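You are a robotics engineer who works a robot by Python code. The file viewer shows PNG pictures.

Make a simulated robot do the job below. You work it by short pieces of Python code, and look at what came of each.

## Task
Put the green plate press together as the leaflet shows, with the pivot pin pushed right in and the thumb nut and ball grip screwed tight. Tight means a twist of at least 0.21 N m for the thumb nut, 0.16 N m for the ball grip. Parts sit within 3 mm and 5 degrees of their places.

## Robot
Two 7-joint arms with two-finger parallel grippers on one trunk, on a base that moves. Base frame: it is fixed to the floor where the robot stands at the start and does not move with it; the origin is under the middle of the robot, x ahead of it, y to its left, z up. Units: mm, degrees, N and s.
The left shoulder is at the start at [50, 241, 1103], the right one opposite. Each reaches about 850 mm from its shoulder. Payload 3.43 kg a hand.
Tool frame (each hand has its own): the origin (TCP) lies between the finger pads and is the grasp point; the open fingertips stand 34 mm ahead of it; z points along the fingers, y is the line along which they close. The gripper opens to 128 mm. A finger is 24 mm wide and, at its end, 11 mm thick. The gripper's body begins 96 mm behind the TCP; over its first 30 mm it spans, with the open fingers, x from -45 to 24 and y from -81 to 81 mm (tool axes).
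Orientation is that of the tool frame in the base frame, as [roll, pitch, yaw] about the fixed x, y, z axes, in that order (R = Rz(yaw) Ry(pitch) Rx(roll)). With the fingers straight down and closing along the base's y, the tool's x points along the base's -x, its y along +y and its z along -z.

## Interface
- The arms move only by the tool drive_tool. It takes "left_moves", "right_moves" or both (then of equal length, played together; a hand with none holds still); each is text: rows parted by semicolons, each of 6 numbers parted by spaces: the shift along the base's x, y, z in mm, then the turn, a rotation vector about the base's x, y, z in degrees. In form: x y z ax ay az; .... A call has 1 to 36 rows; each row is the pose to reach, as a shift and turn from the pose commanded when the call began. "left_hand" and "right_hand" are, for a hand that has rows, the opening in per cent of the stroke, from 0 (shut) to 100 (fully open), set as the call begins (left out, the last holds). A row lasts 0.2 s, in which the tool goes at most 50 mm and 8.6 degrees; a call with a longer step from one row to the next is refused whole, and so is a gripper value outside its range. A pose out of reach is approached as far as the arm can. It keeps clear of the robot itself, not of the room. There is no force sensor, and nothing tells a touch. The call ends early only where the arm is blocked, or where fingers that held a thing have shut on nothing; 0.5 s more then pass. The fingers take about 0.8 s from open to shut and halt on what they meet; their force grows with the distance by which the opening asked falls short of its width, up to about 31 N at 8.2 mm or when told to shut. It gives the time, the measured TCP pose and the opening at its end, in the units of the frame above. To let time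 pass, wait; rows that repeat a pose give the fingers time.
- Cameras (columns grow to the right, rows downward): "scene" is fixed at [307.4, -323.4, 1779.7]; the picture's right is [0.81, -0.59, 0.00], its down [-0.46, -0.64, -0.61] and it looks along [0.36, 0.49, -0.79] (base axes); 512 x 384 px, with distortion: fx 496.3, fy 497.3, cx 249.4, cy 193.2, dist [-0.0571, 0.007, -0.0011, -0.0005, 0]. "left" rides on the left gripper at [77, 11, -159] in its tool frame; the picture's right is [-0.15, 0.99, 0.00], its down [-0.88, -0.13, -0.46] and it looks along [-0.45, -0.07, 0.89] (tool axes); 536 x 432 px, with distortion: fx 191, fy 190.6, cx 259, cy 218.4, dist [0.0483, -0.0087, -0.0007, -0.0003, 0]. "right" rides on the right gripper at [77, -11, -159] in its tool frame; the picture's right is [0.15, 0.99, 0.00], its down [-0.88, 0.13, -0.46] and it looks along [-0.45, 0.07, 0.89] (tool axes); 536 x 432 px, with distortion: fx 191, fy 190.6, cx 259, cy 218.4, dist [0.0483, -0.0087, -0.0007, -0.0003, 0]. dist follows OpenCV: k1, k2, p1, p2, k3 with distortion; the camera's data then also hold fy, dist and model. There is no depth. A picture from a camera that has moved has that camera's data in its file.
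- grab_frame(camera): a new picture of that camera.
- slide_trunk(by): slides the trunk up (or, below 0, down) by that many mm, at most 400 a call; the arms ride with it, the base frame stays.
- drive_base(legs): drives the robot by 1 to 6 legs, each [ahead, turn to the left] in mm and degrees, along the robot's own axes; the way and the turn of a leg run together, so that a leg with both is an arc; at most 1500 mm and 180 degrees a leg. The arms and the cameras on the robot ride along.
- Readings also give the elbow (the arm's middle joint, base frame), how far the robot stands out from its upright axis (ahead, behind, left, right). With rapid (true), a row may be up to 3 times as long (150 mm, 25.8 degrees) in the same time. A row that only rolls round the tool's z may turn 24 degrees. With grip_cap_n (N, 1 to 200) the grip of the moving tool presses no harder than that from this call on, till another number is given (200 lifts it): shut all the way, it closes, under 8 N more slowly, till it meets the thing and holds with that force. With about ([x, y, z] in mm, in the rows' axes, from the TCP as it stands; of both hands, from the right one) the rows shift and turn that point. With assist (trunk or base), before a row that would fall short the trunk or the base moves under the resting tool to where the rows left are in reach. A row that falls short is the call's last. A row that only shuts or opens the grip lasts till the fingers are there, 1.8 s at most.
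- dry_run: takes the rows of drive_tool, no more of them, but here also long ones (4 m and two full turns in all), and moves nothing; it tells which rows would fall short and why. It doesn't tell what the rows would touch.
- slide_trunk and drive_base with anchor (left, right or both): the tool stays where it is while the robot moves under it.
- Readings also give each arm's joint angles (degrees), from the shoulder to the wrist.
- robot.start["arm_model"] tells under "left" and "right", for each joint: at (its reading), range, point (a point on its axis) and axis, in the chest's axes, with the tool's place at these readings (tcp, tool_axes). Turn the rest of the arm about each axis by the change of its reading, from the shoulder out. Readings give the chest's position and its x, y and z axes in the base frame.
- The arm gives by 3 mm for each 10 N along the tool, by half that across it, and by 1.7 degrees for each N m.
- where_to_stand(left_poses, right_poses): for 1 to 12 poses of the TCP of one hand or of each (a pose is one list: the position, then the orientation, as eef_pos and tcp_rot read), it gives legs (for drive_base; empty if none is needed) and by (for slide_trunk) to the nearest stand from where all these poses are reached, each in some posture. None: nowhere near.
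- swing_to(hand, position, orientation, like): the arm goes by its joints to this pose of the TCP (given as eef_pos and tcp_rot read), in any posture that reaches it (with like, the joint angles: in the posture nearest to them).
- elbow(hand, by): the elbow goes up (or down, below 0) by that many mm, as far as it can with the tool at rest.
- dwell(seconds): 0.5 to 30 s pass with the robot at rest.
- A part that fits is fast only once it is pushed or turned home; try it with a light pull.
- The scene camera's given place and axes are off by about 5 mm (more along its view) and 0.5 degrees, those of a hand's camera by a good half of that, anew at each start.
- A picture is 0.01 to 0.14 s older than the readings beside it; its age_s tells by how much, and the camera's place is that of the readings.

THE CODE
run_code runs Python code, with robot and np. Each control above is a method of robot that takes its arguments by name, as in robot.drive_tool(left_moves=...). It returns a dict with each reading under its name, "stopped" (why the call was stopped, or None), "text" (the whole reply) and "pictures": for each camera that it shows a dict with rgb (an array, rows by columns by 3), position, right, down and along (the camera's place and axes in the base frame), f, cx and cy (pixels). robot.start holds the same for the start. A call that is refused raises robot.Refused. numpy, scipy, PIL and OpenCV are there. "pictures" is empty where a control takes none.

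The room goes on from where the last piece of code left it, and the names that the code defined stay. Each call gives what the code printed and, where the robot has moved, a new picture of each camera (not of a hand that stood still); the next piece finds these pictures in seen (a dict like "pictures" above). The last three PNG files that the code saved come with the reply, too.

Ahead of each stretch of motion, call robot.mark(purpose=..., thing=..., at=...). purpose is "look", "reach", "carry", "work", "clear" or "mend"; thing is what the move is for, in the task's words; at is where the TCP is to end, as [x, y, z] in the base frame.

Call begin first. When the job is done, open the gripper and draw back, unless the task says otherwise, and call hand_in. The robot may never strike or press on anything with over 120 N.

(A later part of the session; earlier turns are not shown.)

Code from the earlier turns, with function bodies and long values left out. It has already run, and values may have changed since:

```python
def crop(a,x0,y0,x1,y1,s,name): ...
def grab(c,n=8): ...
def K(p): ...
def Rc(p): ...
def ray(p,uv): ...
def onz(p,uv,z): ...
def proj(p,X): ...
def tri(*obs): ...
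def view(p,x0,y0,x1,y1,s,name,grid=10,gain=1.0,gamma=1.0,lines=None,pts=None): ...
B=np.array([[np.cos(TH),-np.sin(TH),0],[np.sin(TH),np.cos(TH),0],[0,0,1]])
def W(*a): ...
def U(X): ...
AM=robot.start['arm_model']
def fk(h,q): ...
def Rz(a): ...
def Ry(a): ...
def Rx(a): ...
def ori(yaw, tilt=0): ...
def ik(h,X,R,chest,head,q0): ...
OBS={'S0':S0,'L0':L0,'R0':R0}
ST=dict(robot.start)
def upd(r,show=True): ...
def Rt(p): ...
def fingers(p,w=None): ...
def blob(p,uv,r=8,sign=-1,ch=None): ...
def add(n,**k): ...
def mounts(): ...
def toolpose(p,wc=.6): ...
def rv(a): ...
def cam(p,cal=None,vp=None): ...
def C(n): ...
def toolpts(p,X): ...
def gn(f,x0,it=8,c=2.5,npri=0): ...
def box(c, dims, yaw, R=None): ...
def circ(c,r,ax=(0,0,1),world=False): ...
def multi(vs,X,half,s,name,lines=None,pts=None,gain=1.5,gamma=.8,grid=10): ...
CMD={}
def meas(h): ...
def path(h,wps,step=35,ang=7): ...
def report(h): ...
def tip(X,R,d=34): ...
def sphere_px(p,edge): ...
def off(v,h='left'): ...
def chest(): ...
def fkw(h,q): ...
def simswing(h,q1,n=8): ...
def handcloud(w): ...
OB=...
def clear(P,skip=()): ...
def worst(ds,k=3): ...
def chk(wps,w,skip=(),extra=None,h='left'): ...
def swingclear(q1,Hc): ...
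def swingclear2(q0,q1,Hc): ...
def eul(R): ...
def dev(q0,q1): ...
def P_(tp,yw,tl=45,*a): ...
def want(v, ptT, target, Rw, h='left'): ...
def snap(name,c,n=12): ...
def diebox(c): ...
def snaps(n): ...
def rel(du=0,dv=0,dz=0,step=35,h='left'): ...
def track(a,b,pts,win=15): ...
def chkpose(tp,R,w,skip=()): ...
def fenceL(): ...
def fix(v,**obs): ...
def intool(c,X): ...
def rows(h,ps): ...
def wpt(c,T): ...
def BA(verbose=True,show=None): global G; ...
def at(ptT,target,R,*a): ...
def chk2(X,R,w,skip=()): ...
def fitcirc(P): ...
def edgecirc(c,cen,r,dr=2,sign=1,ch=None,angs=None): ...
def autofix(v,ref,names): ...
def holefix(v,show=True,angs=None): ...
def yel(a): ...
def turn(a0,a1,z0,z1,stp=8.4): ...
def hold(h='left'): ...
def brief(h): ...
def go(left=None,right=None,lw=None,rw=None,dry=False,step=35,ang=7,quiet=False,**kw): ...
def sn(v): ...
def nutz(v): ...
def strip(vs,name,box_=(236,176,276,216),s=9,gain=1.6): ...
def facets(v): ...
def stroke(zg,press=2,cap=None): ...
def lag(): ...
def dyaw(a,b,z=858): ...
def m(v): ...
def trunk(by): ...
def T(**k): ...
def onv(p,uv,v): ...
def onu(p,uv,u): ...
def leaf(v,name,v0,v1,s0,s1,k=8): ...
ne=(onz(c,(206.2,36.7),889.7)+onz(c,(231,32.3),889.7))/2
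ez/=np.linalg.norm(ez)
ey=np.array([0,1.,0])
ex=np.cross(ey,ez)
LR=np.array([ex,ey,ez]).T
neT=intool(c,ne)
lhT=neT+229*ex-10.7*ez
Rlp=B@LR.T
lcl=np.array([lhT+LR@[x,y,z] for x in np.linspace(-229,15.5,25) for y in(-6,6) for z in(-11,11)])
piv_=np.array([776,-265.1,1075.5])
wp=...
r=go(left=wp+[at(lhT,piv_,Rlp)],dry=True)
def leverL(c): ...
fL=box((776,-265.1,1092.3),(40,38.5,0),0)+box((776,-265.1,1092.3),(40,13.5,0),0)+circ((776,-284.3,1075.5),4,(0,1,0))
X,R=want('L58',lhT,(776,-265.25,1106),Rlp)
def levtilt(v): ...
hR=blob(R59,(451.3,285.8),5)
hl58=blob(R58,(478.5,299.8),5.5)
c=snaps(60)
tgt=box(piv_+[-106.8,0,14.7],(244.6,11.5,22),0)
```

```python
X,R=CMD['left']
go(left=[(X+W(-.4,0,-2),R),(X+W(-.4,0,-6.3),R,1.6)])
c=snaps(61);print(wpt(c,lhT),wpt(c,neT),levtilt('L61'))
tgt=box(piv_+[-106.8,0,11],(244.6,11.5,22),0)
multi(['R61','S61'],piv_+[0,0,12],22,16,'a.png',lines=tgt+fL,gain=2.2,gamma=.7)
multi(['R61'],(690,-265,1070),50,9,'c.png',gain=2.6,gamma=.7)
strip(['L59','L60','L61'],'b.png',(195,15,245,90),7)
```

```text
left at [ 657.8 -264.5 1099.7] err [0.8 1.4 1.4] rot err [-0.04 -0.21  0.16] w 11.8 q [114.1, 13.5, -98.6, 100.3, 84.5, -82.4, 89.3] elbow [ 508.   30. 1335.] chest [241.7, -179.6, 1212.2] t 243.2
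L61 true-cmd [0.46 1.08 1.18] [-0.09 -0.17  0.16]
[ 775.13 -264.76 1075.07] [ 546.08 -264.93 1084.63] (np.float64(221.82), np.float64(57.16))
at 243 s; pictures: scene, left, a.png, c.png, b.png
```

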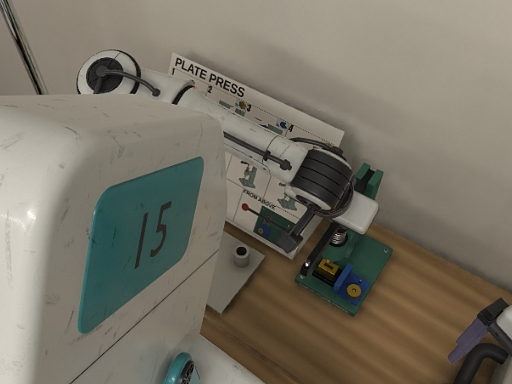

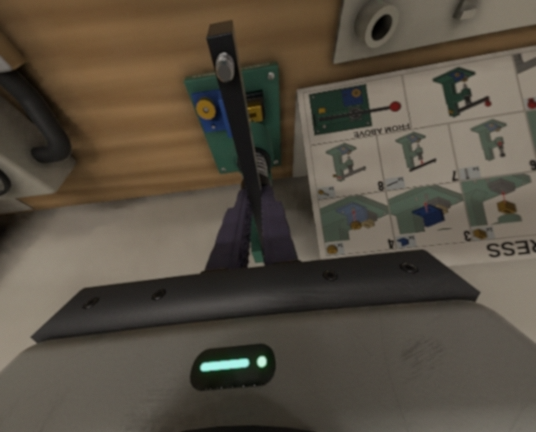

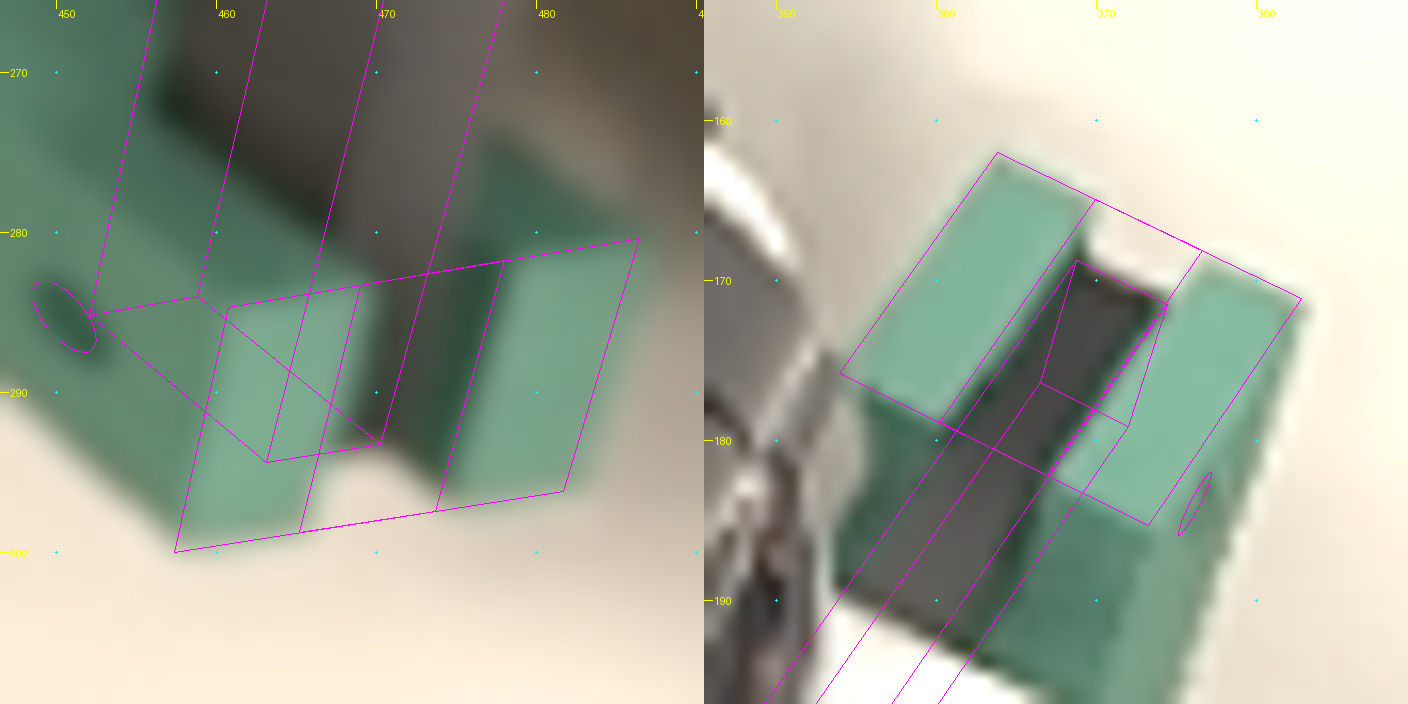

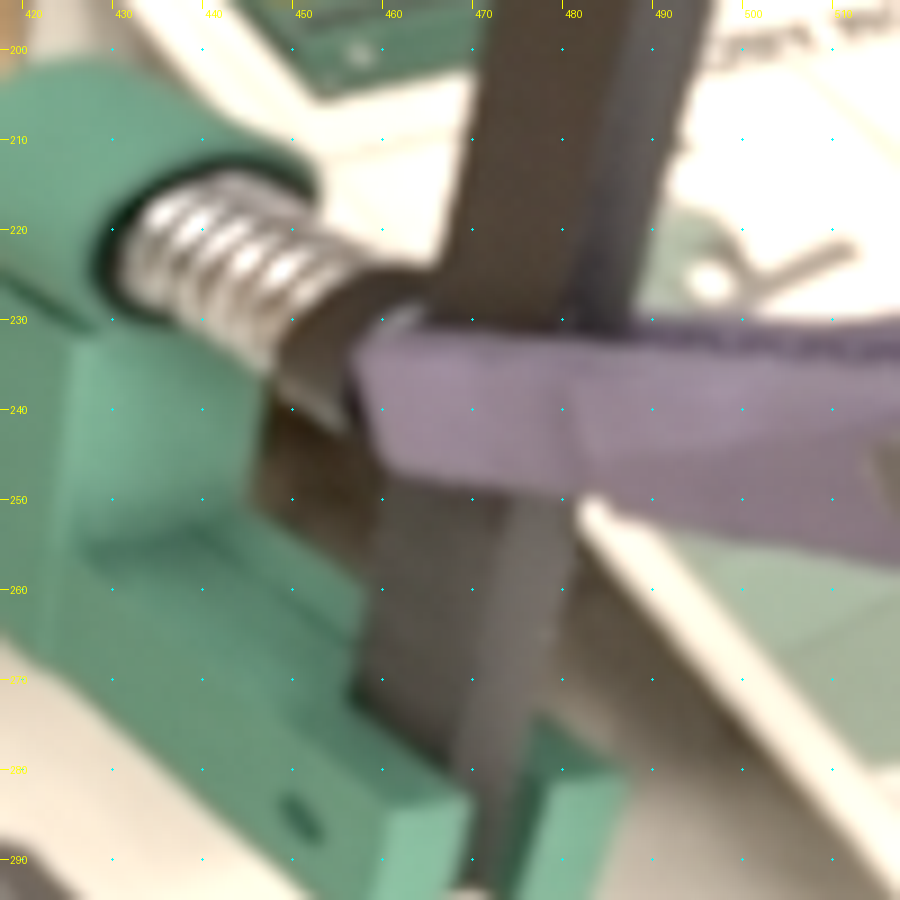

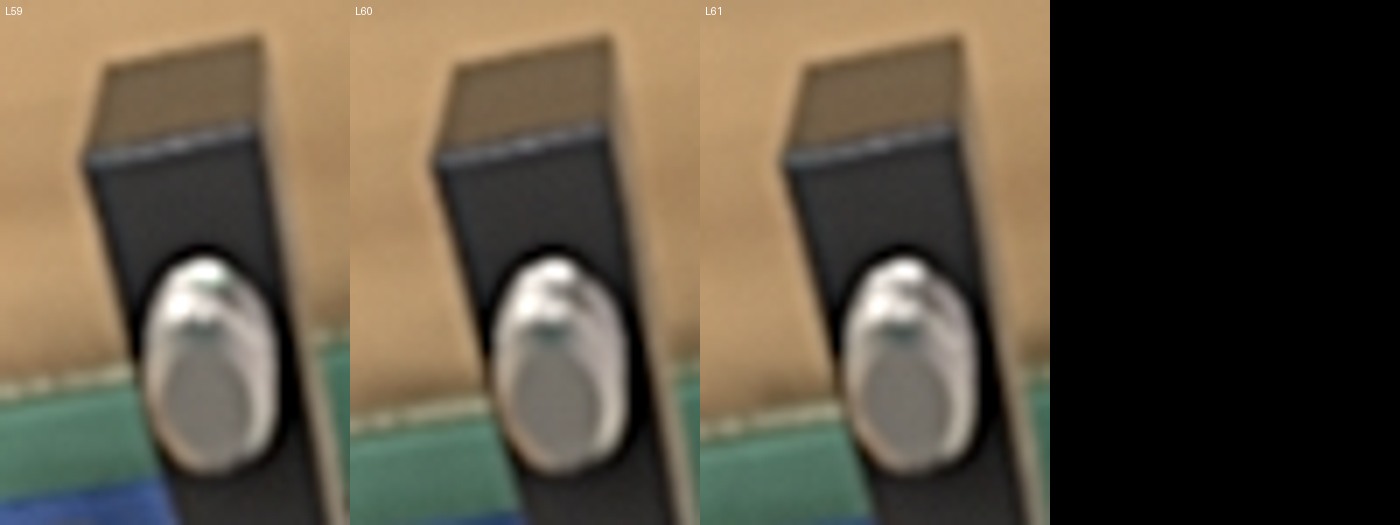

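```python
robot.mark(purpose='clear',thing='lever',at=rel(-15,0,40)[0].round(1).tolist())
go(left=[hold()],lw=22)
c=snaps(62)
multi(['R62','S62'],piv_+[0,0,12],22,16,'a.png',lines=tgt+fL,gain=2.2,gamma=.7)
multi(['R62'],(690,-265,1070),50,9,'c.png',gain=2.6,gamma=.7)
strip(['L60','L61','L62'],'b.png',(195,15,245,90),7)
```

```text
left at [ 656.7 -264.5 1098.3] err [-0.3  1.4  0. ] rot err [-0.04 -0.21  0.16] w 21.9 q [114.0, 13.5, -98.7, 100.5, 84.4, -82.4, 89.5] elbow [ 507.   32. 1335.] chest [241.3, -179.8, 1212.1] t 244.1
L62 true-cmd [0.32 1.22 1.09] [-0.03 -0.22  0.21]
at 244 s; pictures: scene, left, a.png, c.png, b.png
```

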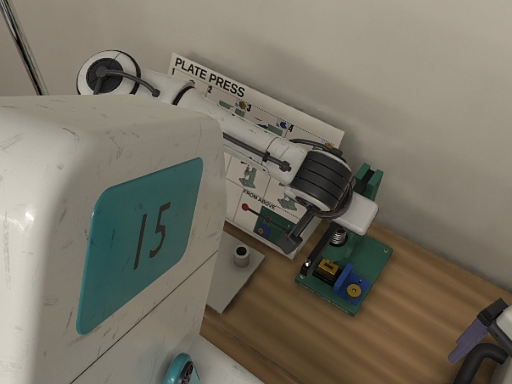

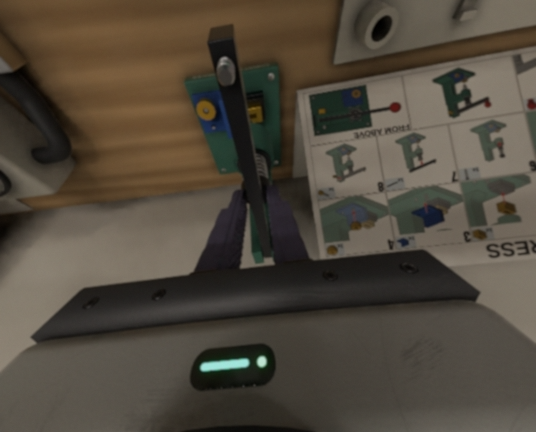

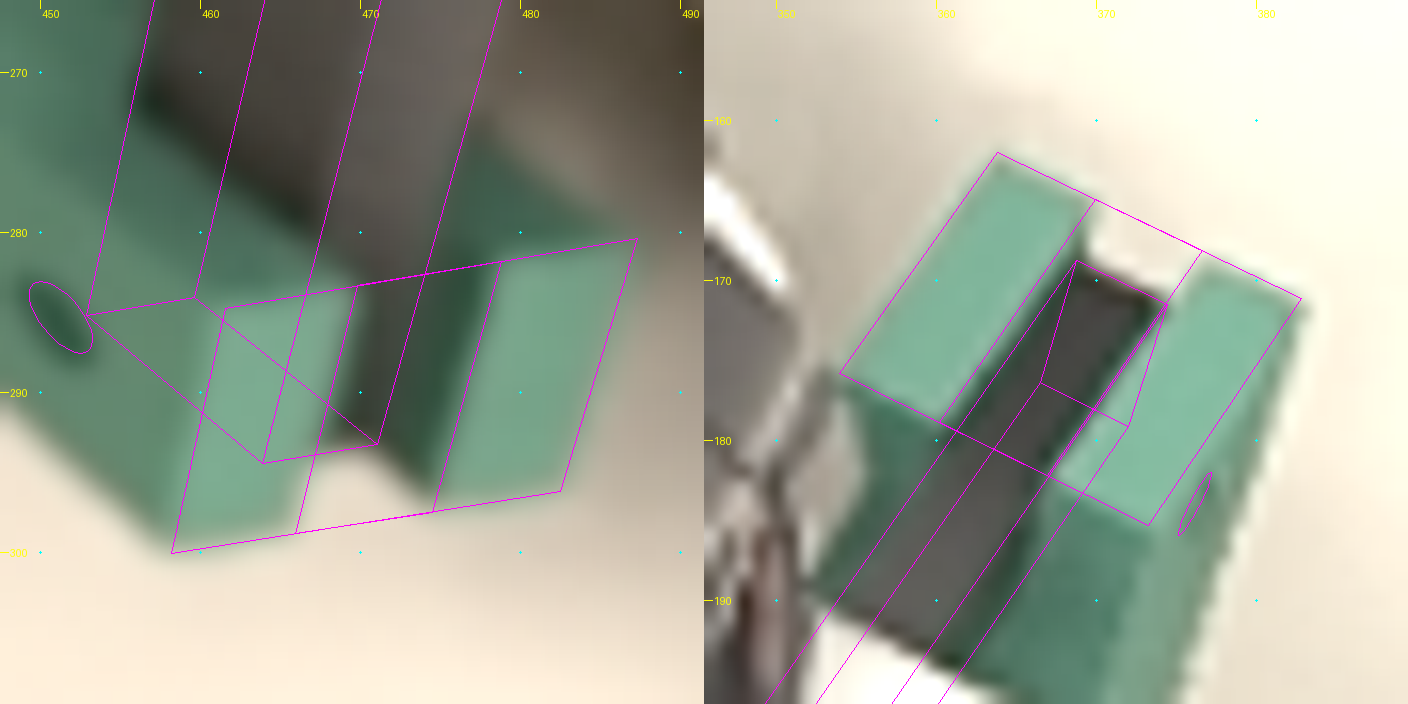

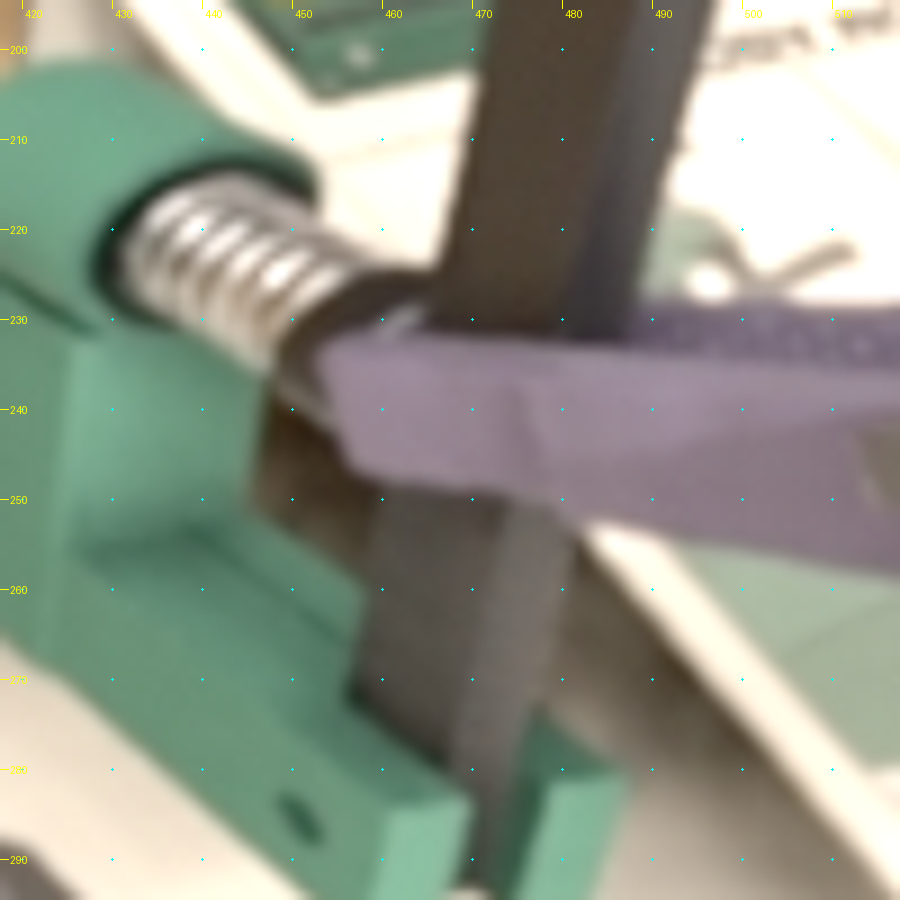

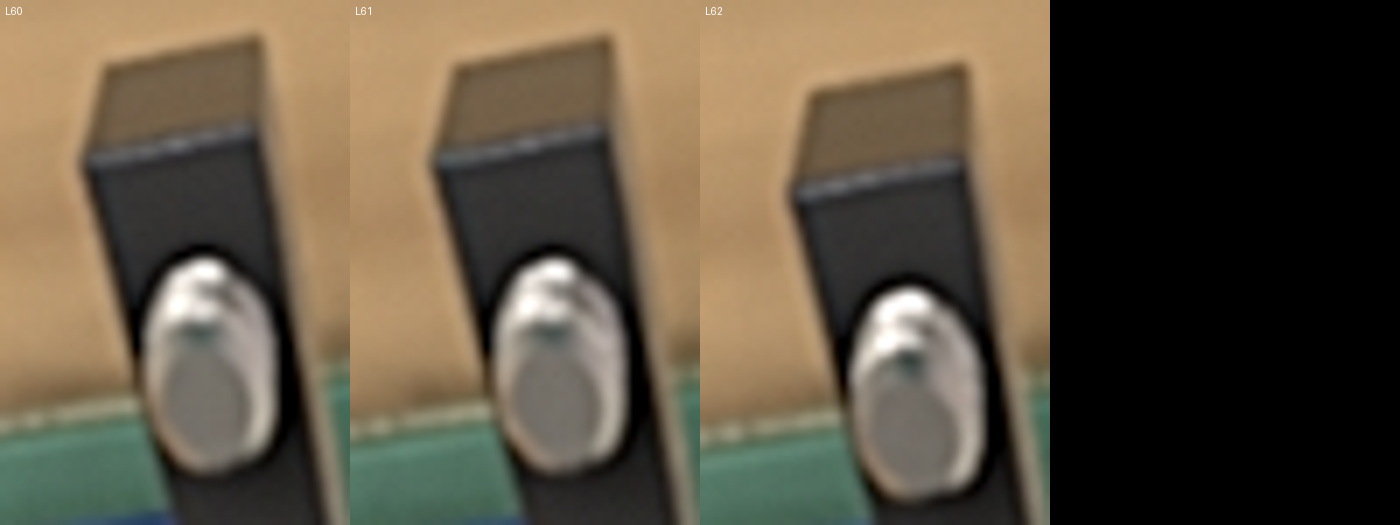

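```python
OB['lev2']=('b',(546,-271.5,1063),(792,-258.5,1087));OB['lstud']=('c',(556,-265),5,1080,1097)
print(T(L24=(343.3,225.3),L0=(307.6,202.8),R0=(413,248.7),L2=(341.8,170.1),S0=(117.7,170),L45=(496.5,228.3)))
pin=np.array([607.4,239.8,926.7])
pL=circ(pin,11)+circ(pin-[0,0,18],11)+circ(pin-[0,0,46],4)
multi(['L26','L45','L43','S0'],pin-[0,0,20],34,8,'a.png',lines=pL,gain=1.5)
def Rins(beta,e,side=1):
    d=np.array([0,1.,0]);n=np.array([-np.cos(np.radians(e)),0,np.sin(np.radians(e))]);b=np.radians(beta)
    z=d*np.cos(b)-n*np.sin(b);x=side*(d*np.sin(b)+n*np.cos(b));return B@np.array([x,np.cross(z,x),z]).T
for beta in(65,75,85):
    for yw in(-20,0,20):
        q,er,el=ik('left',tip(pin,ori(yw,beta),25),ori(yw,beta),*chest(),np.array([60,90,-70,110,90,-50,0.]));print('pick',beta,yw,q.round(),round(er),U(el).round(),chk2(tip(pin-[0,0,5],ori(yw,beta),25),ori(yw,beta),36,('pin',)))
    for e in(15,30,45):
        R=Rins(beta,e);q,er,el=ik('left',tip((776,-352,1075.5),R,25),R,*chest(),np.array([100,0,-95,80,60,-95,10.]));print('  ins',beta,e,q.round(),round(er),U(el).round(),chk2(tip((776,-298,1075.5),R,25),R,22))
```

```text
(array([606.7, 239.9, 928. ]), [1.4, 0.8, 0.8, 0.2, 0.5, 1.1])
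pick 65 -20 [ 36. 107. -87. 104.  52.  31.  28.] 0 [ 195.  293. 1268.] [('post', 36.8), ('bench', 49.9), ('ball', 54.0), ('lever', 69.6)]
pick 65 0 [ 47. 108. -97. 120. 117.  28. -31.] 0 [ 178.  292. 1262.] [('ball', 44.3), ('bench', 49.9), ('lever', 68.7), ('post', 80.2)]
pick 65 20 [  60.  101. -106.  130.  -25.  -53.  119.] 0 [ 198.  298. 1227.] [('ball', 38.5), ('bench', 49.9), ('lever', 63.6), ('leaflet', 72.4)]
  ins 65 15 [  77.  -21.  -90.   61.    3. -108.    0.] 12 [ 496. -151. 1151.] [('col', -0.8), ('lev2', 12.7), ('spring', 39.1), ('lstud', 39.5)]
  ins 65 30 [  87.  -21.  -90.   59.   26. -106.   -4.] 15 [ 502. -151. 1198.] [('col', -0.8), ('lev2', 12.7), ('spring', 43.8), ('neck', 48.6)]
  ins 65 45 [  95.  -21.  -90.   52.   45. -102.  -12.] 23 [ 502. -151. 1235.] [('col', -0.8), ('lev2', 12.7), ('neck', 48.9), ('spring', 51.1)]
pick 75 -20 [ 42. 102. -99.  99.  60.  45.  18.] 0 [ 204.  297. 1243.] [('post', 43.3), ('bench', 44.1), ('ball', 52.0), ('lever', 69.1)]
pick 75 0 [  49.  103. -107.  116.  104.   44.  -21.] 0 [ 193.  296. 1241.] [('ball', 37.6), ('bench', 50.5), ('lever', 69.0), ('leaflet', 79.1)]
pick 75 20 [ 42.  95. -98. 127. -42. -65. 133.] 0 [ 229.  299. 1216.] [('ball', 26.2), ('bench', 40.0), ('lever', 59.6), ('leaflet', 70.8)]
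  ins 75 15 [  97.  -19. -112.   72.   34.  -98.   20.] 0 [ 507. -137. 1242.] [('col', -0.2), ('lev2', 13.3), ('spring', 26.1), ('lstud', 32.3)]
  ins 75 30 [ 101.  -17. -105.   69.   47.  -94.    8.] 0 [ 508. -129. 1261.] [('col', -0.2), ('lev2', 13.3), ('spring', 36.1), ('neck', 48.2)]
  ins 75 45 [102. -18. -98.  57.  59. -92.  -8.] 0 [ 505. -134. 1267.] [('col', -0.2), ('lev2', 13.3), ('spring', 47.3), ('neck', 49.0)]
pick 85 -20 [  38.   95. -101.   92.   67.   61.   12.] 0 [ 228.  299. 1216.] [('bench', 28.3), ('post', 48.6), ('ball', 50.6), ('lever', 68.8)]
pick 85 0 [  39.   96. -104.  110.   99.   62.  -17.] 0 [ 225.  299. 1217.] [('ball', 32.1), ('bench', 36.7), ('lever', 66.0), ('leaflet', 77.7)]
pick 85 20 [ 31.  88. -95. 120. 126.  77. -41.] 0 [ 249.  297. 1186.] [('ball', 11.2), ('bench', 24.7), ('lever', 55.0), ('leaflet', 69.5)]
  ins 85 15 [  99.  -10. -112.   85.   29.  -92.   22.] 0 [ 522.  -94. 1252.] [('col', 0.8), ('spring', 13.0), ('lev2', 13.1), ('lstud', 18.3)]
  ins 85 30 [ 101.   -8. -103.   82.   44.  -87.   10.] 0 [ 522.  -82. 1267.] [('col', 0.8), ('lev2', 13.1), ('spring', 29.9), ('lstud', 36.2)]
  ins 85 45 [102.  -8. -96.  71.  58. -86.  -5.] 0 [ 521.  -83. 1271.] [('col', 0.8), ('lev2', 14.3), ('spring', 43.7), ('neck', 48.2)]
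at 244 s; pictures: a.png
```

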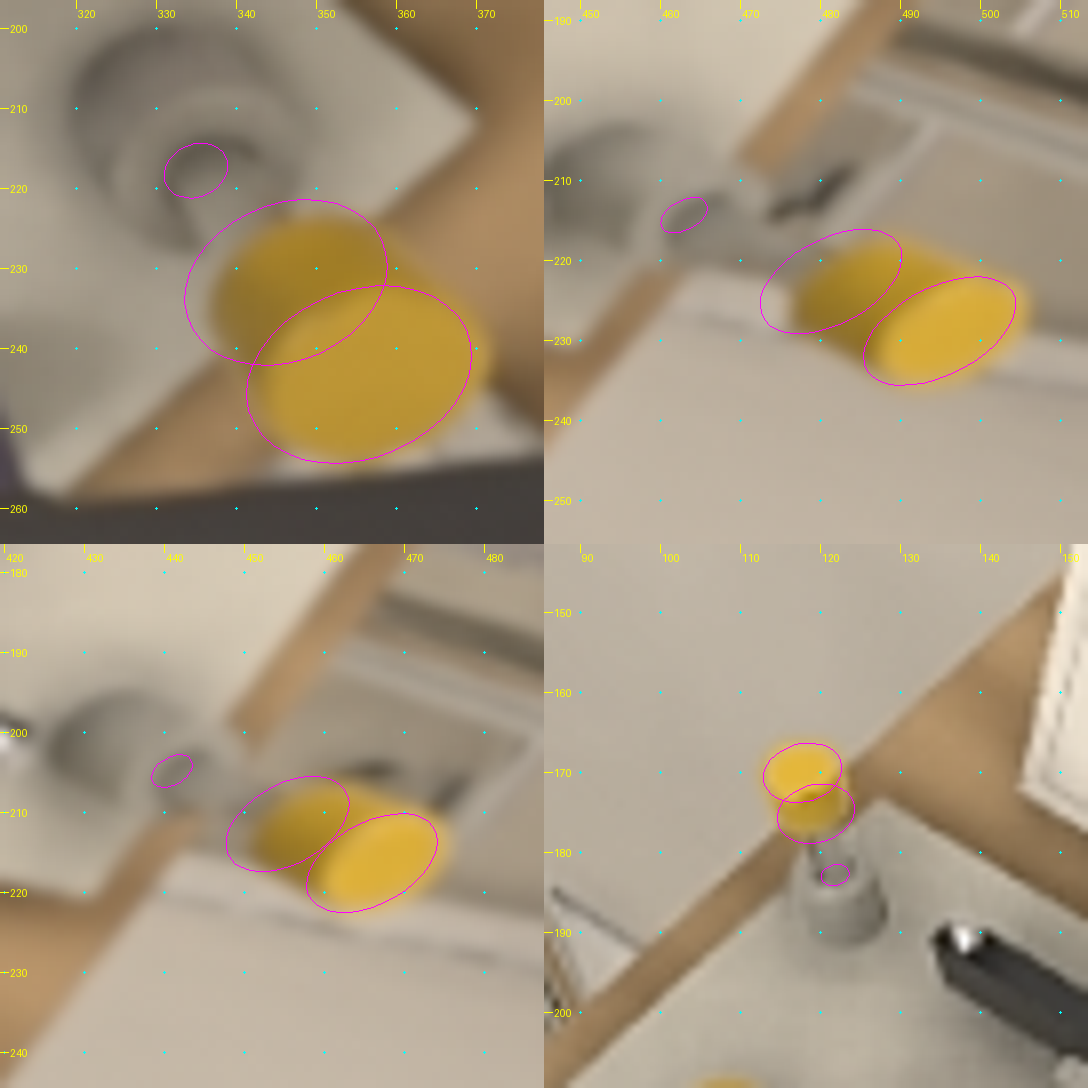

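```python
import inspect
snaps(63)
for n in ['L63','R63','S63']:
    p=C(n);h,w=p['rgb'].shape[:2]
    view(p,0,0,w,h,2,n+'.png',grid=50,gain=1.2,gamma=.85)
report('left');report('right')
print(OB.keys()); print(AM['left']['range'])
```

```text
L63 true-cmd [0.32 1.22 1.09] [-0.03 -0.22  0.21]
left at [ 656.7 -264.5 1098.3] err [-0.3  1.4  0. ] rot err [-0.04 -0.21  0.16] w 21.9 q [114.0, 13.5, -98.7, 100.5, 84.4, -82.4, 89.5] elbow [ 507.   32. 1335.] chest [241.3, -179.8, 1212.1] t 244.1
right at [ 479.3 -571.6 1190. ] err [-0.7 -1.6  0.4] rot err [0.13 0.05 0.1 ] w 128.1 q [135.7, 67.7, -99.3, 116.7, -58.5, 111.1, -103.3] elbow [ 294. -777. 1308.] chest [241.3, -179.8, 1212.1] t 244.1
dict_keys(['bench', 'wall', 'ram', 'lever', 'ball', 'pin', 'post', 'base', 'head', 'neck', 'col', 'fwall', 'die', 'tnut', 'spring', 'lev2', 'lstud'])
[[-66.0, 170.0], [-23.0, 147.0], [-147.0, 147.0], [2.0, 144.0], [-164.0, 164.0], [-115.0, 115.0], [-172.0, 172.0]]
at 244 s; pictures: L63.png, R63.png, S63.png
```

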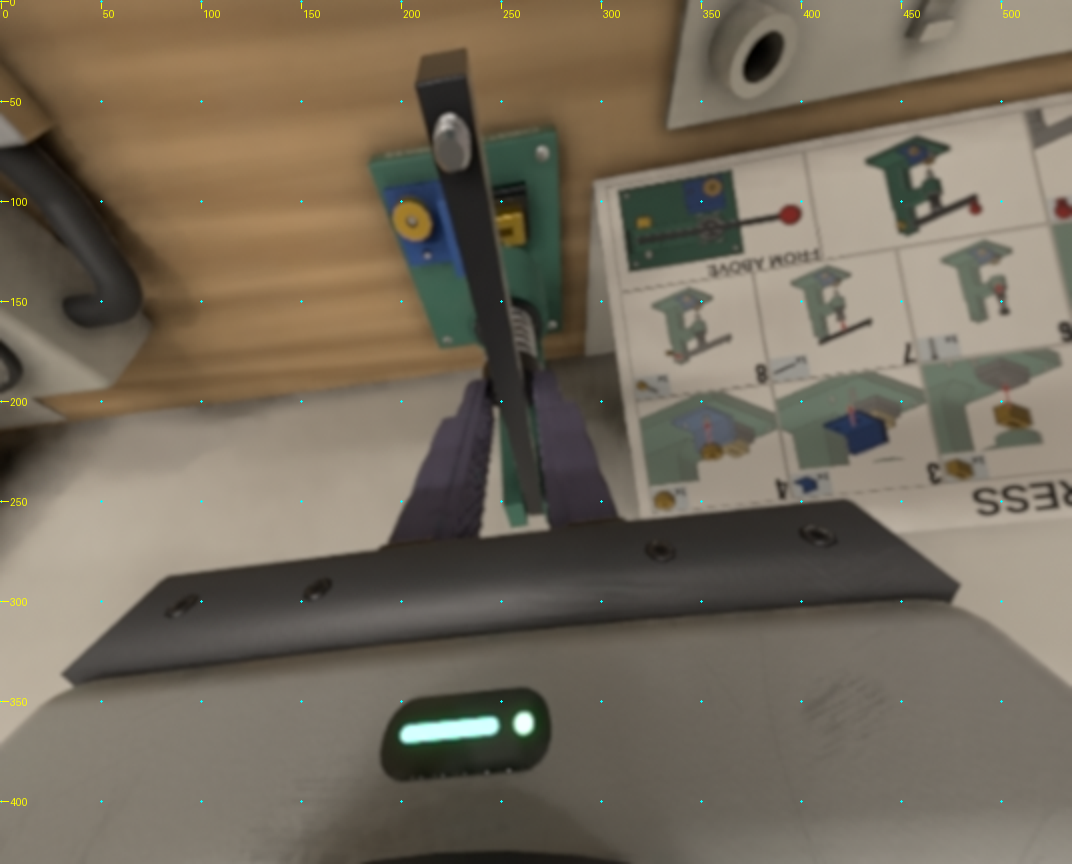

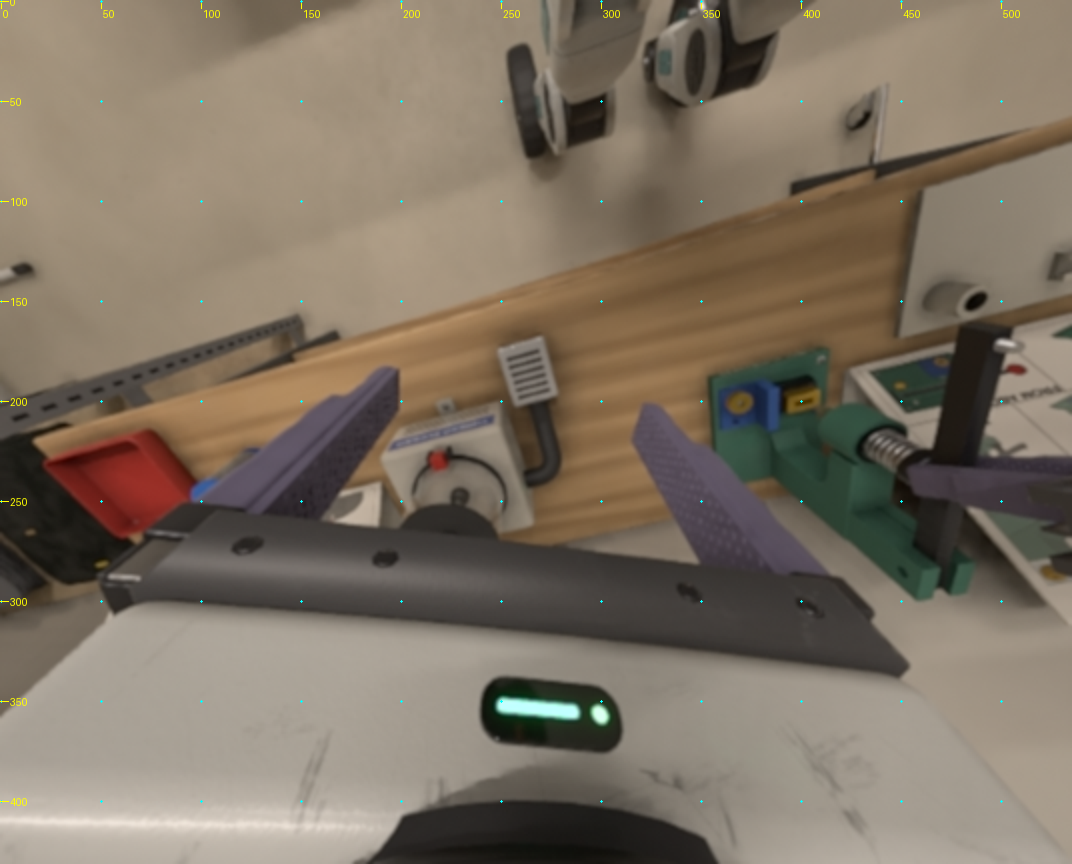

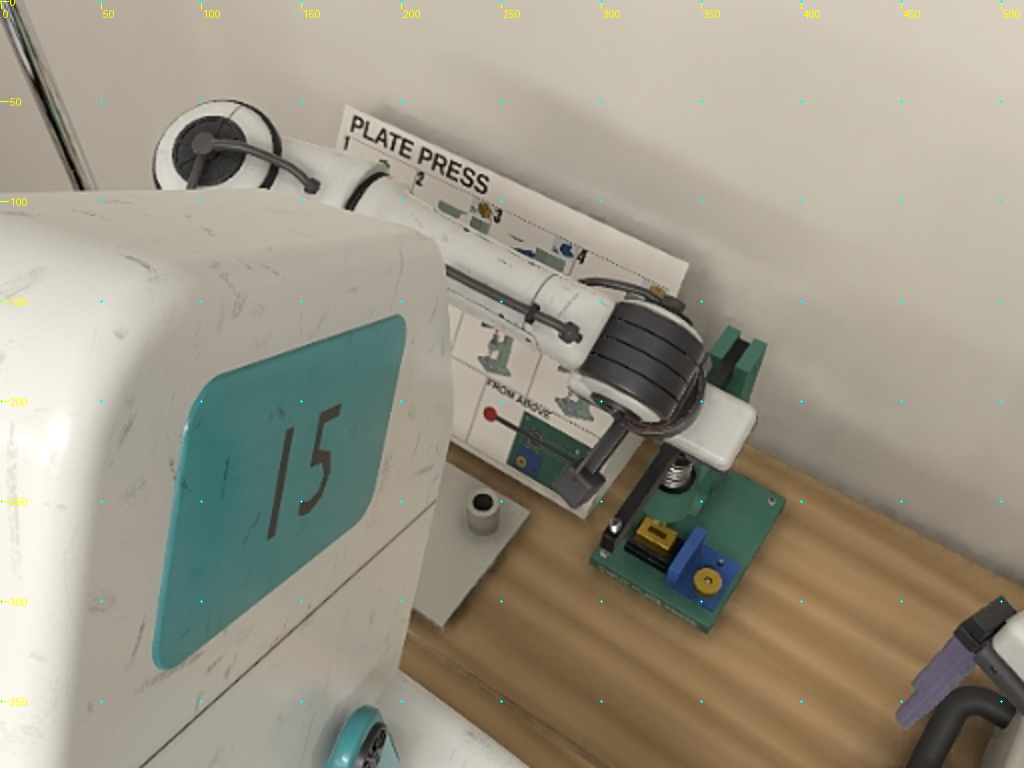

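```python
print(AM['left'])
print({k:v for k,v in OB.items()})
def grasp_pose(yaw,beta,zg=924.5,dz=0,back=0):
    R=ori(yaw,beta);return (W([607,240.5,zg+dz])-R[:,2]*(25+back),R)
def ins_pose(v,beta,e,dz=0,du=0):
    R=Rins(beta,e);return (W([776+du,v,1075.8+dz])-R[:,2]*25,R)
q0=np.array(ST['left_joint angles'])
for yaw in (-30,-15,0,15,30,45,60,75):
  for beta in (75,82):
    X,R=grasp_pose(yaw,beta)
    for qq in (q0,[40,98,-105,112,100,55,-19]):
        q,e,el=ik('left',X,R,*chest(),np.array(qq,float));print(yaw,beta,q.round(),round(e,1),U(el).round(),end=' | ')
    print(chk2(X,R,45,skip=('pin','ram','lever')))
```

```text
{'at': [-9.68, 138.53, 36.52, 87.35, 139.28, -106.64, 25.73], 'range': [[-66.0, 170.0], [-23.0, 147.0], [-147.0, 147.0], [2.0, 144.0], [-164.0, 164.0], [-115.0, 115.0], [-172.0, 172.0]], 'point': [[50.0, 176.7, 0.0], [50.0, 241.1, 0.0], [61.7, 302.7, 68.7], [106.2, 437.5, 234.1], [190.9, 411.3, 276.1], [367.0, 326.7, 334.7], [367.0, 326.7, 279.7]], 'axis': [[0.0, -1.0, 0.0], [0.9858, 0.0, -0.1682], [-0.126, -0.6622, -0.7387], [0.497, 0.6022, -0.6247], [-0.8634, 0.4148, -0.2871], [-0.433, -0.9014, -0.0002], [-0.0007, 0.0001, 1.0]], 'slides': [False, False, False, False, False, False, False], 'tcp': [367.2, 326.7, 98.7], 'tool_axes': [[-1.0, -0.0013, -0.0007], [-0.0013, 1.0, -0.0001], [0.0007, -0.0001, -1.0]]}
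{'bench': ('b', (465, -1300, 0), (865, 290, 858)), 'wall': ('b', (862, -2000, 0), (900, 2000, 3000)), 'ram': ('c', (607, -98), 18, 850, 898), 'lever': ('b', (590, 5, 850), (624, 148, 880)), 'ball': ('c', (535.5, 156.6), 17, 850, 903), 'pin': ('c', (607, 240), 12, 850, 927), 'post': ('c', (580, 378), 15, 0, 1800), 'base': ('b', (628, -357, 850), (812, -214, 866)), 'head': ('c', (675, -265), 24, 962, 1011), 'neck': ('b', (675, -285, 962), (755, -246, 1008)), 'col': ('b', (750, -285, 850), (797, -246, 1094)), 'fwall': ('b', (648, -305, 860), (706, -294, 904)), 'die': ('b', (657, -290, 860), (695, -240, 903)), 'tnut': ('c', (663.3, -331), 14, 860, 892), 'spring': ('c', (675.9, -265), 17, 1009, 1062), 'lev2': ('b', (546, -271.5, 1063), (792, -258.5, 1087)), 'lstud': ('c', (556, -265), 5, 1080, 1097)}
-30 75 [  81.  101. -127.   88.   30.   48.   40.] 0.0 [ 190.  297. 1207.] | -30 75 [ 33.  98. -89.  88.  44.  53.  32.] 0.0 [ 222.  299. 1233.] | [('post', 19.9), ('bench', 53.3), ('ball', 55.2), ('leaflet', 73.8)]
-30 82 [  78.   96. -133.   83.   44.   59.   30.] 0.0 [ 218.  299. 1202.] | -30 82 [ 39.  94. -98.  83.  50.  62.  27.] 0.0 [ 233.  299. 1211.] | [('post', 23.3), ('bench', 44.0), ('ball', 53.9), ('leaflet', 72.7)]
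-15 75 [  96.  112. -137.  103.   43.   28.   26.] 0.0 [ 135.  285. 1187.] | -15 75 [ 36. 102. -95. 103.  72.  44.   8.] 0.0 [ 207.  297. 1248.] | [('bench', 46.1), ('ball', 46.4), ('post', 54.9), ('leaflet', 79.9)]
-15 82 [-13.  99. -57. 106. -90. -62. 170.] 35.0 [ 254.  297. 1242.] | -15 82 [  38.   98. -101.   99.   74.   55.    6.] 0.0 [ 219.  299. 1228.] | [('bench', 34.6), ('ball', 44.6), ('post', 59.1), ('leaflet', 78.9)]
0 75 [  63.  104. -118.  116.  -78.  -40.  158.] 0.0 [ 179.  295. 1230.] | 0 75 [  41.  102. -100.  116.  104.   46.  -21.] 0.0 [ 202.  297. 1245.] | [('ball', 36.4), ('bench', 53.3), ('leaflet', 80.9), ('post', 82.0)]
0 82 [  61.   99. -122.  111.  -82.  -54.  161.] 0.0 [ 203.  299. 1218.] | 0 82 [  40.   98. -104.  111.  100.   57.  -18.] 0.0 [ 218.  299. 1225.] | [('ball', 31.6), ('bench', 42.5), ('leaflet', 79.8), ('post', 82.0)]
15 75 [  73.   99. -128.  124.  -50.  -56.  134.] 0.0 [ 198.  298. 1211.] | 15 75 [  42.   97. -100.  124.  131.   59.  -42.] 0.0 [ 219.  299. 1225.] | [('ball', 28.7), ('bench', 46.4), ('leaflet', 73.5), ('post', 91.0)]
15 82 [  68.   93. -130.  120.  -58.  -67.  142.] 0.0 [ 228.  299. 1201.] | 15 82 [  41.   93. -104.  120.  123.   69.  -37.] 0.0 [ 235.  299. 1205.] | [('ball', 19.6), ('bench', 35.2), ('leaflet', 72.5), ('post', 91.3)]
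30 75 [  75.   88. -129.  128.  -31.  -79.  128.] 0.0 [ 259.  297. 1193.] | 30 75 [ 45.  88. -99. 128. 149.  79. -53.] 0.0 [ 254.  297. 1189.] | [('ball', 28.9), ('bench', 29.4), ('leaflet', 66.9), ('post', 90.0)]
30 82 [  73.   82. -134.  124.  -38.  -88.  135.] 0.0 [ 287.  291. 1181.] | 30 82 [  41.   84. -100.  124.  140.   86.  -49.] 0.0 [ 267.  294. 1170.] | [('ball', 14.8), ('bench', 15.8), ('leaflet', 66.0), ('post', 90.4)]
45 75 [  81.   73. -133.  127.  -12. -100.  133.] 0.0 [ 337.  277. 1181.] | 45 75 [ 45.  77. -93. 127. 162.  98. -57.] 0.0 [ 298.  284. 1148.] | [('bench', 19.5), ('ball', 29.6), ('leaflet', 61.5), ('post', 91.8)]
45 82 [  78.   67. -137.  123.  -16. -108.  138.] 0.0 [ 363.  264. 1171.] | 45 82 [ 40.  73. -93. 123. 153. 102. -55.] 0.0 [ 305.  277. 1128.] | [('bench', -3.5), ('ball', 14.6), ('leaflet', 60.9), ('post', 92.5)]
60 75 [  86.   58. -135.  120.   12. -112.  144.] 0.0 [ 407.  239. 1187.] | 60 75 [ 22.  62. -58. 120. 162. 111. -70.] 0.0 [ 304.  253. 1069.] | [('bench', 19.5), ('ball', 29.6), ('leaflet', 57.7), ('post', 96.5)]
60 82 [  25.   60.  -66.  116.  -25. -113.  113.] 0.0 [ 312.  246. 1062.] | 60 82 [ 25.  60. -65. 116. 155. 113. -68.] 0.0 [ 312.  246. 1062.] | [('bench', -3.5), ('ball', 14.6), ('leaflet', 57.4), ('post', 97.5)]
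75 75 [  93.   45. -140.  109.   39. -113.  156.] 0.0 [ 462.  189. 1209.] | 75 75 [ 11.  37. -29. 109. 141. 113. -92.] 0.0 [295. 167. 967.] | [('bench', 19.5), ('ball', 28.4), ('leaflet', 55.8), ('post', 103.5)]
75 82 [  92.   38. -145.  104.   41. -113.  160.] 11.9 [ 482.  163. 1204.] | 75 82 [ 11.  38. -34. 105. 135. 113. -89.] 0.0 [296. 166. 967.] | [('bench', -3.5), ('ball', 16.0), ('leaflet', 52.0), ('post', 104.7)]
at 244 s; pictures: none, as the robot has not moved
```

```python
for beta in (60,65,70,75):
  for e in (15,30,45):
    s=''
    for v in (-358,-299):
        X,R=ins_pose(v,beta,e);q,er,el=ik('left',X,R,*chest(),np.array([101,-8,-103,82,44,-87,10.]));s+=f'{q.round()} {er:.1f} {U(el).round()} | '
    print(beta,e,s,chk2(X,R,22,skip=('pin','ram','lever')))
for beta in (65,70):
  for yaw in (35,45,55,65):
    X,R=grasp_pose(yaw,beta,927.5);q,er,el=ik('left',X,R,*chest(),np.array([90,70,-130,127,-12,-100,133.]));print(yaw,beta,q.round(),round(er,1),U(el).round(),chk2(X,R,45,skip=('pin',)))
    Rg=R
    wps=[rel(0,0,50,999),(W(620,-60,1130),ori(15,40)),grasp_pose(yaw,beta,927.5,40,30),grasp_pose(yaw,beta,927.5),grasp_pose(yaw,beta,927.5,60),(W(620,-60,1180),ori(15,45)),ins_pose(-360,beta,30,90,-60),ins_pose(-360,beta,30),ins_pose(-298,beta,30)]
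    try: go(left=wps,dry=True,step=999,ang=60)
    except Exception as ex: print('refused',ex)
```

```text
60 15 [  77.  -21.  -90.   61.    3. -110.    0.] 34.6 [ 496. -151. 1151.] | [  95.  -21. -113.   63.   37. -107.   18.] 0.0 [ 503. -149. 1229.] |  [('col', 0.0), ('lev2', 13.5), ('spring', 46.0), ('neck', 49.1)]
60 30 [  87.  -21.  -90.   59.   25. -108.   -4.] 36.8 [ 502. -151. 1196.] | [  99.  -20. -107.   60.   48. -104.    5.] 0.0 [ 503. -145. 1249.] |  [('col', 0.0), ('lev2', 13.5), ('spring', 48.6), ('neck', 49.1)]
60 45 [  94.  -21.  -90.   53.   44. -105.  -12.] 44.5 [ 502. -151. 1231.] | [  94.  -21.  -90.   49.   43. -107.  -14.] 0.5 [ 502. -151. 1229.] |  [('col', 0.0), ('lev2', 13.5), ('neck', 49.5), ('spring', 53.6)]
65 15 [  78.  -21.  -90.   62.    3. -108.    0.] 17.1 [ 496. -151. 1151.] | [  97.  -17. -113.   72.   37. -105.   20.] 0.0 [ 511. -129. 1241.] |  [('col', 0.2), ('lev2', 13.7), ('spring', 40.0), ('lstud', 40.1)]
65 30 [  87.  -21.  -90.   59.   26. -105.   -4.] 19.3 [ 502. -151. 1199.] | [ 100.  -15. -106.   68.   48. -101.    8.] 0.0 [ 511. -122. 1260.] |  [('col', 0.2), ('lev2', 13.7), ('spring', 44.6), ('neck', 49.1)]
65 45 [  95.  -21.  -90.   52.   45. -102.  -12.] 27.3 [ 502. -151. 1235.] | [ 101.  -16. -100.   58.   58. -100.   -7.] 0.0 [ 508. -127. 1265.] |  [('col', 0.2), ('lev2', 13.7), ('neck', 49.4), ('spring', 51.8)]
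70 15 [  81.  -21.  -95.   63.   10. -105.    4.] 0.0 [ 499. -151. 1168.] | [  99.  -13. -113.   79.   35. -102.   22.] 0.0 [ 517. -109. 1249.] |  [('col', 0.5), ('lev2', 14.0), ('spring', 33.8), ('lstud', 34.7)]
70 30 [  88.  -21.  -90.   59.   27. -103.   -4.] 1.6 [ 502. -151. 1202.] | [ 102.  -11. -106.   75.   48.  -98.   10.] 0.0 [ 518.  -99. 1267.] |  [('col', 0.5), ('lev2', 14.0), ('spring', 40.8), ('neck', 48.8)]
70 45 [ 95. -21. -90.  52.  47. -99. -12.] 10.1 [ 501. -151. 1239.] | [102. -11. -99.  65.  59. -97.  -5.] 0.0 [ 516. -101. 1272.] |  [('col', 0.5), ('lev2', 14.0), ('neck', 49.4), ('spring', 49.8)]
75 15 [  96.  -19. -111.   71.   32.  -98.   18.] 0.0 [ 506. -141. 1235.] | [ 100.   -9. -113.   85.   33. -100.   23.] 0.0 [ 523.  -88. 1255.] |  [('col', 0.8), ('lev2', 14.3), ('spring', 27.1), ('lstud', 32.6)]
75 30 [  99.  -18. -103.   67.   46.  -94.    7.] 0.0 [ 507. -134. 1255.] | [ 102.   -7. -105.   82.   46.  -95.   11.] 0.0 [ 523.  -76. 1272.] |  [('col', 0.8), ('lev2', 14.3), ('spring', 36.9), ('neck', 48.5)]
75 45 [100. -19. -96.  55.  57. -93.  -9.] 0.0 [ 503. -140. 1262.] | [103.  -7. -98.  72.  59. -94.  -4.] 0.0 [ 522.  -76. 1276.] |  [('col', 0.8), ('lev2', 14.3), ('spring', 48.0), ('neck', 49.5)]
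35 65 [  84.   90. -127.  133.  -11.  -76.  117.] 0.0 [ 248.  298. 1199.] [('ball', 46.1), ('bench', 55.7), ('lever', 63.3), ('leaflet', 67.8)]
10 rows: left hand would fall short: row 3, 4, 5, 6, 8, 9, 10 (row 3: joint 4 at its end (1 is at the shoulder); short by 222.0 mm and 23.0 degrees; another posture of the arm reaches the last pose; with assist the robot looks for a place from which the rows are in reach)
45 65 [  86.   80. -127.  131.   -1.  -91.  123.] 0.0 [ 302.  289. 1195.] [('ball', 48.4), ('bench', 55.7), ('lever', 62.7), ('leaflet', 64.1)]
10 rows: left hand would fall short: row 3, 4, 6, 8, 9, 10 (row 3: joint 4 at its end (1 is at the shoulder); short by 201.0 mm and 25.0 degrees; another posture of the arm reaches the last pose; with assist the robot looks for a place from which the rows are in reach)
55 65 [  85.   72. -124.  127.   10. -101.  130.] 0.0 [ 347.  273. 1191.] [('ball', 48.1), ('bench', 55.7), ('leaflet', 61.1), ('lever', 62.8)]
10 rows: left hand would fall short: row 8, 9, 10 (row 8: the arm would meet the robot's body; short by 53.0 mm and 16.0 degrees; another posture of the arm reaches the last pose; with assist the robot looks for a place from which the rows are in reach)
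65 65 [  84.   64. -120.  121.   20. -109.  135.] 0.0 [ 382.  256. 1186.] [('ball', 46.0), ('bench', 55.7), ('leaflet', 58.9), ('lever', 63.6)]
10 rows: left hand would fall short: row 8, 9, 10 (row 8: the arm would meet the robot's body; short by 61.0 mm and 18.0 degrees; another posture of the arm reaches the last pose; with assist the robot looks for a place from which the rows are in reach)
35 70 [  81.   87. -130.  131.  -19.  -81.  123.] 0.0 [ 264.  296. 1195.] [('ball', 39.6), ('bench', 42.3), ('lever', 59.9), ('leaflet', 67.0)]
10 rows: left hand would fall short: row 3, 4, 5, 6, 8, 9 (row 3: joint 4 at its end (1 is at the shoulder); short by 232.0 mm and 27.0 degrees; another posture of the arm reaches the last pose; with assist the robot looks for a place from which the rows are in reach)
45 70 [  82.   77. -129.  129.   -7.  -95.  128.] 0.0 [ 317.  284. 1188.] [('bench', 39.4), ('ball', 41.4), ('lever', 58.7), ('leaflet', 63.5)]
10 rows: left hand would fall short: row 3, 4, 5, 6, 8, 9 (row 3: joint 4 at its end (1 is at the shoulder); short by 212.0 mm and 29.0 degrees; another posture of the arm reaches the last pose; with assist the robot looks for a place from which the rows are in reach)
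55 70 [  81.   69. -125.  126.    5. -105.  133.] 0.0 [ 359.  267. 1182.] [('bench', 39.4), ('ball', 41.1), ('lever', 58.3), ('leaflet', 60.7)]
10 rows: left hand would fall short: row 3, 8, 9 (row 3: joint 4 at its end (1 is at the shoulder); short by 162.0 mm and 27.0 degrees; another posture of the arm reaches the last pose; with assist the robot looks for a place from which the rows are in reach)
65 70 [  81.   62. -120.  120.   16. -112.  137.] 0.0 [ 392.  248. 1176.] [('bench', 39.4), ('ball', 39.6), ('leaflet', 58.6), ('lever', 58.7)]
10 rows: left hand would fall short: row 8, 9 (row 8: the arm would meet the robot's body; short by 42.0 mm and 13.0 degrees; another posture of the arm reaches the last pose; with assist the robot looks for a place from which the rows are in reach)
at 244 s; pictures: scene
```

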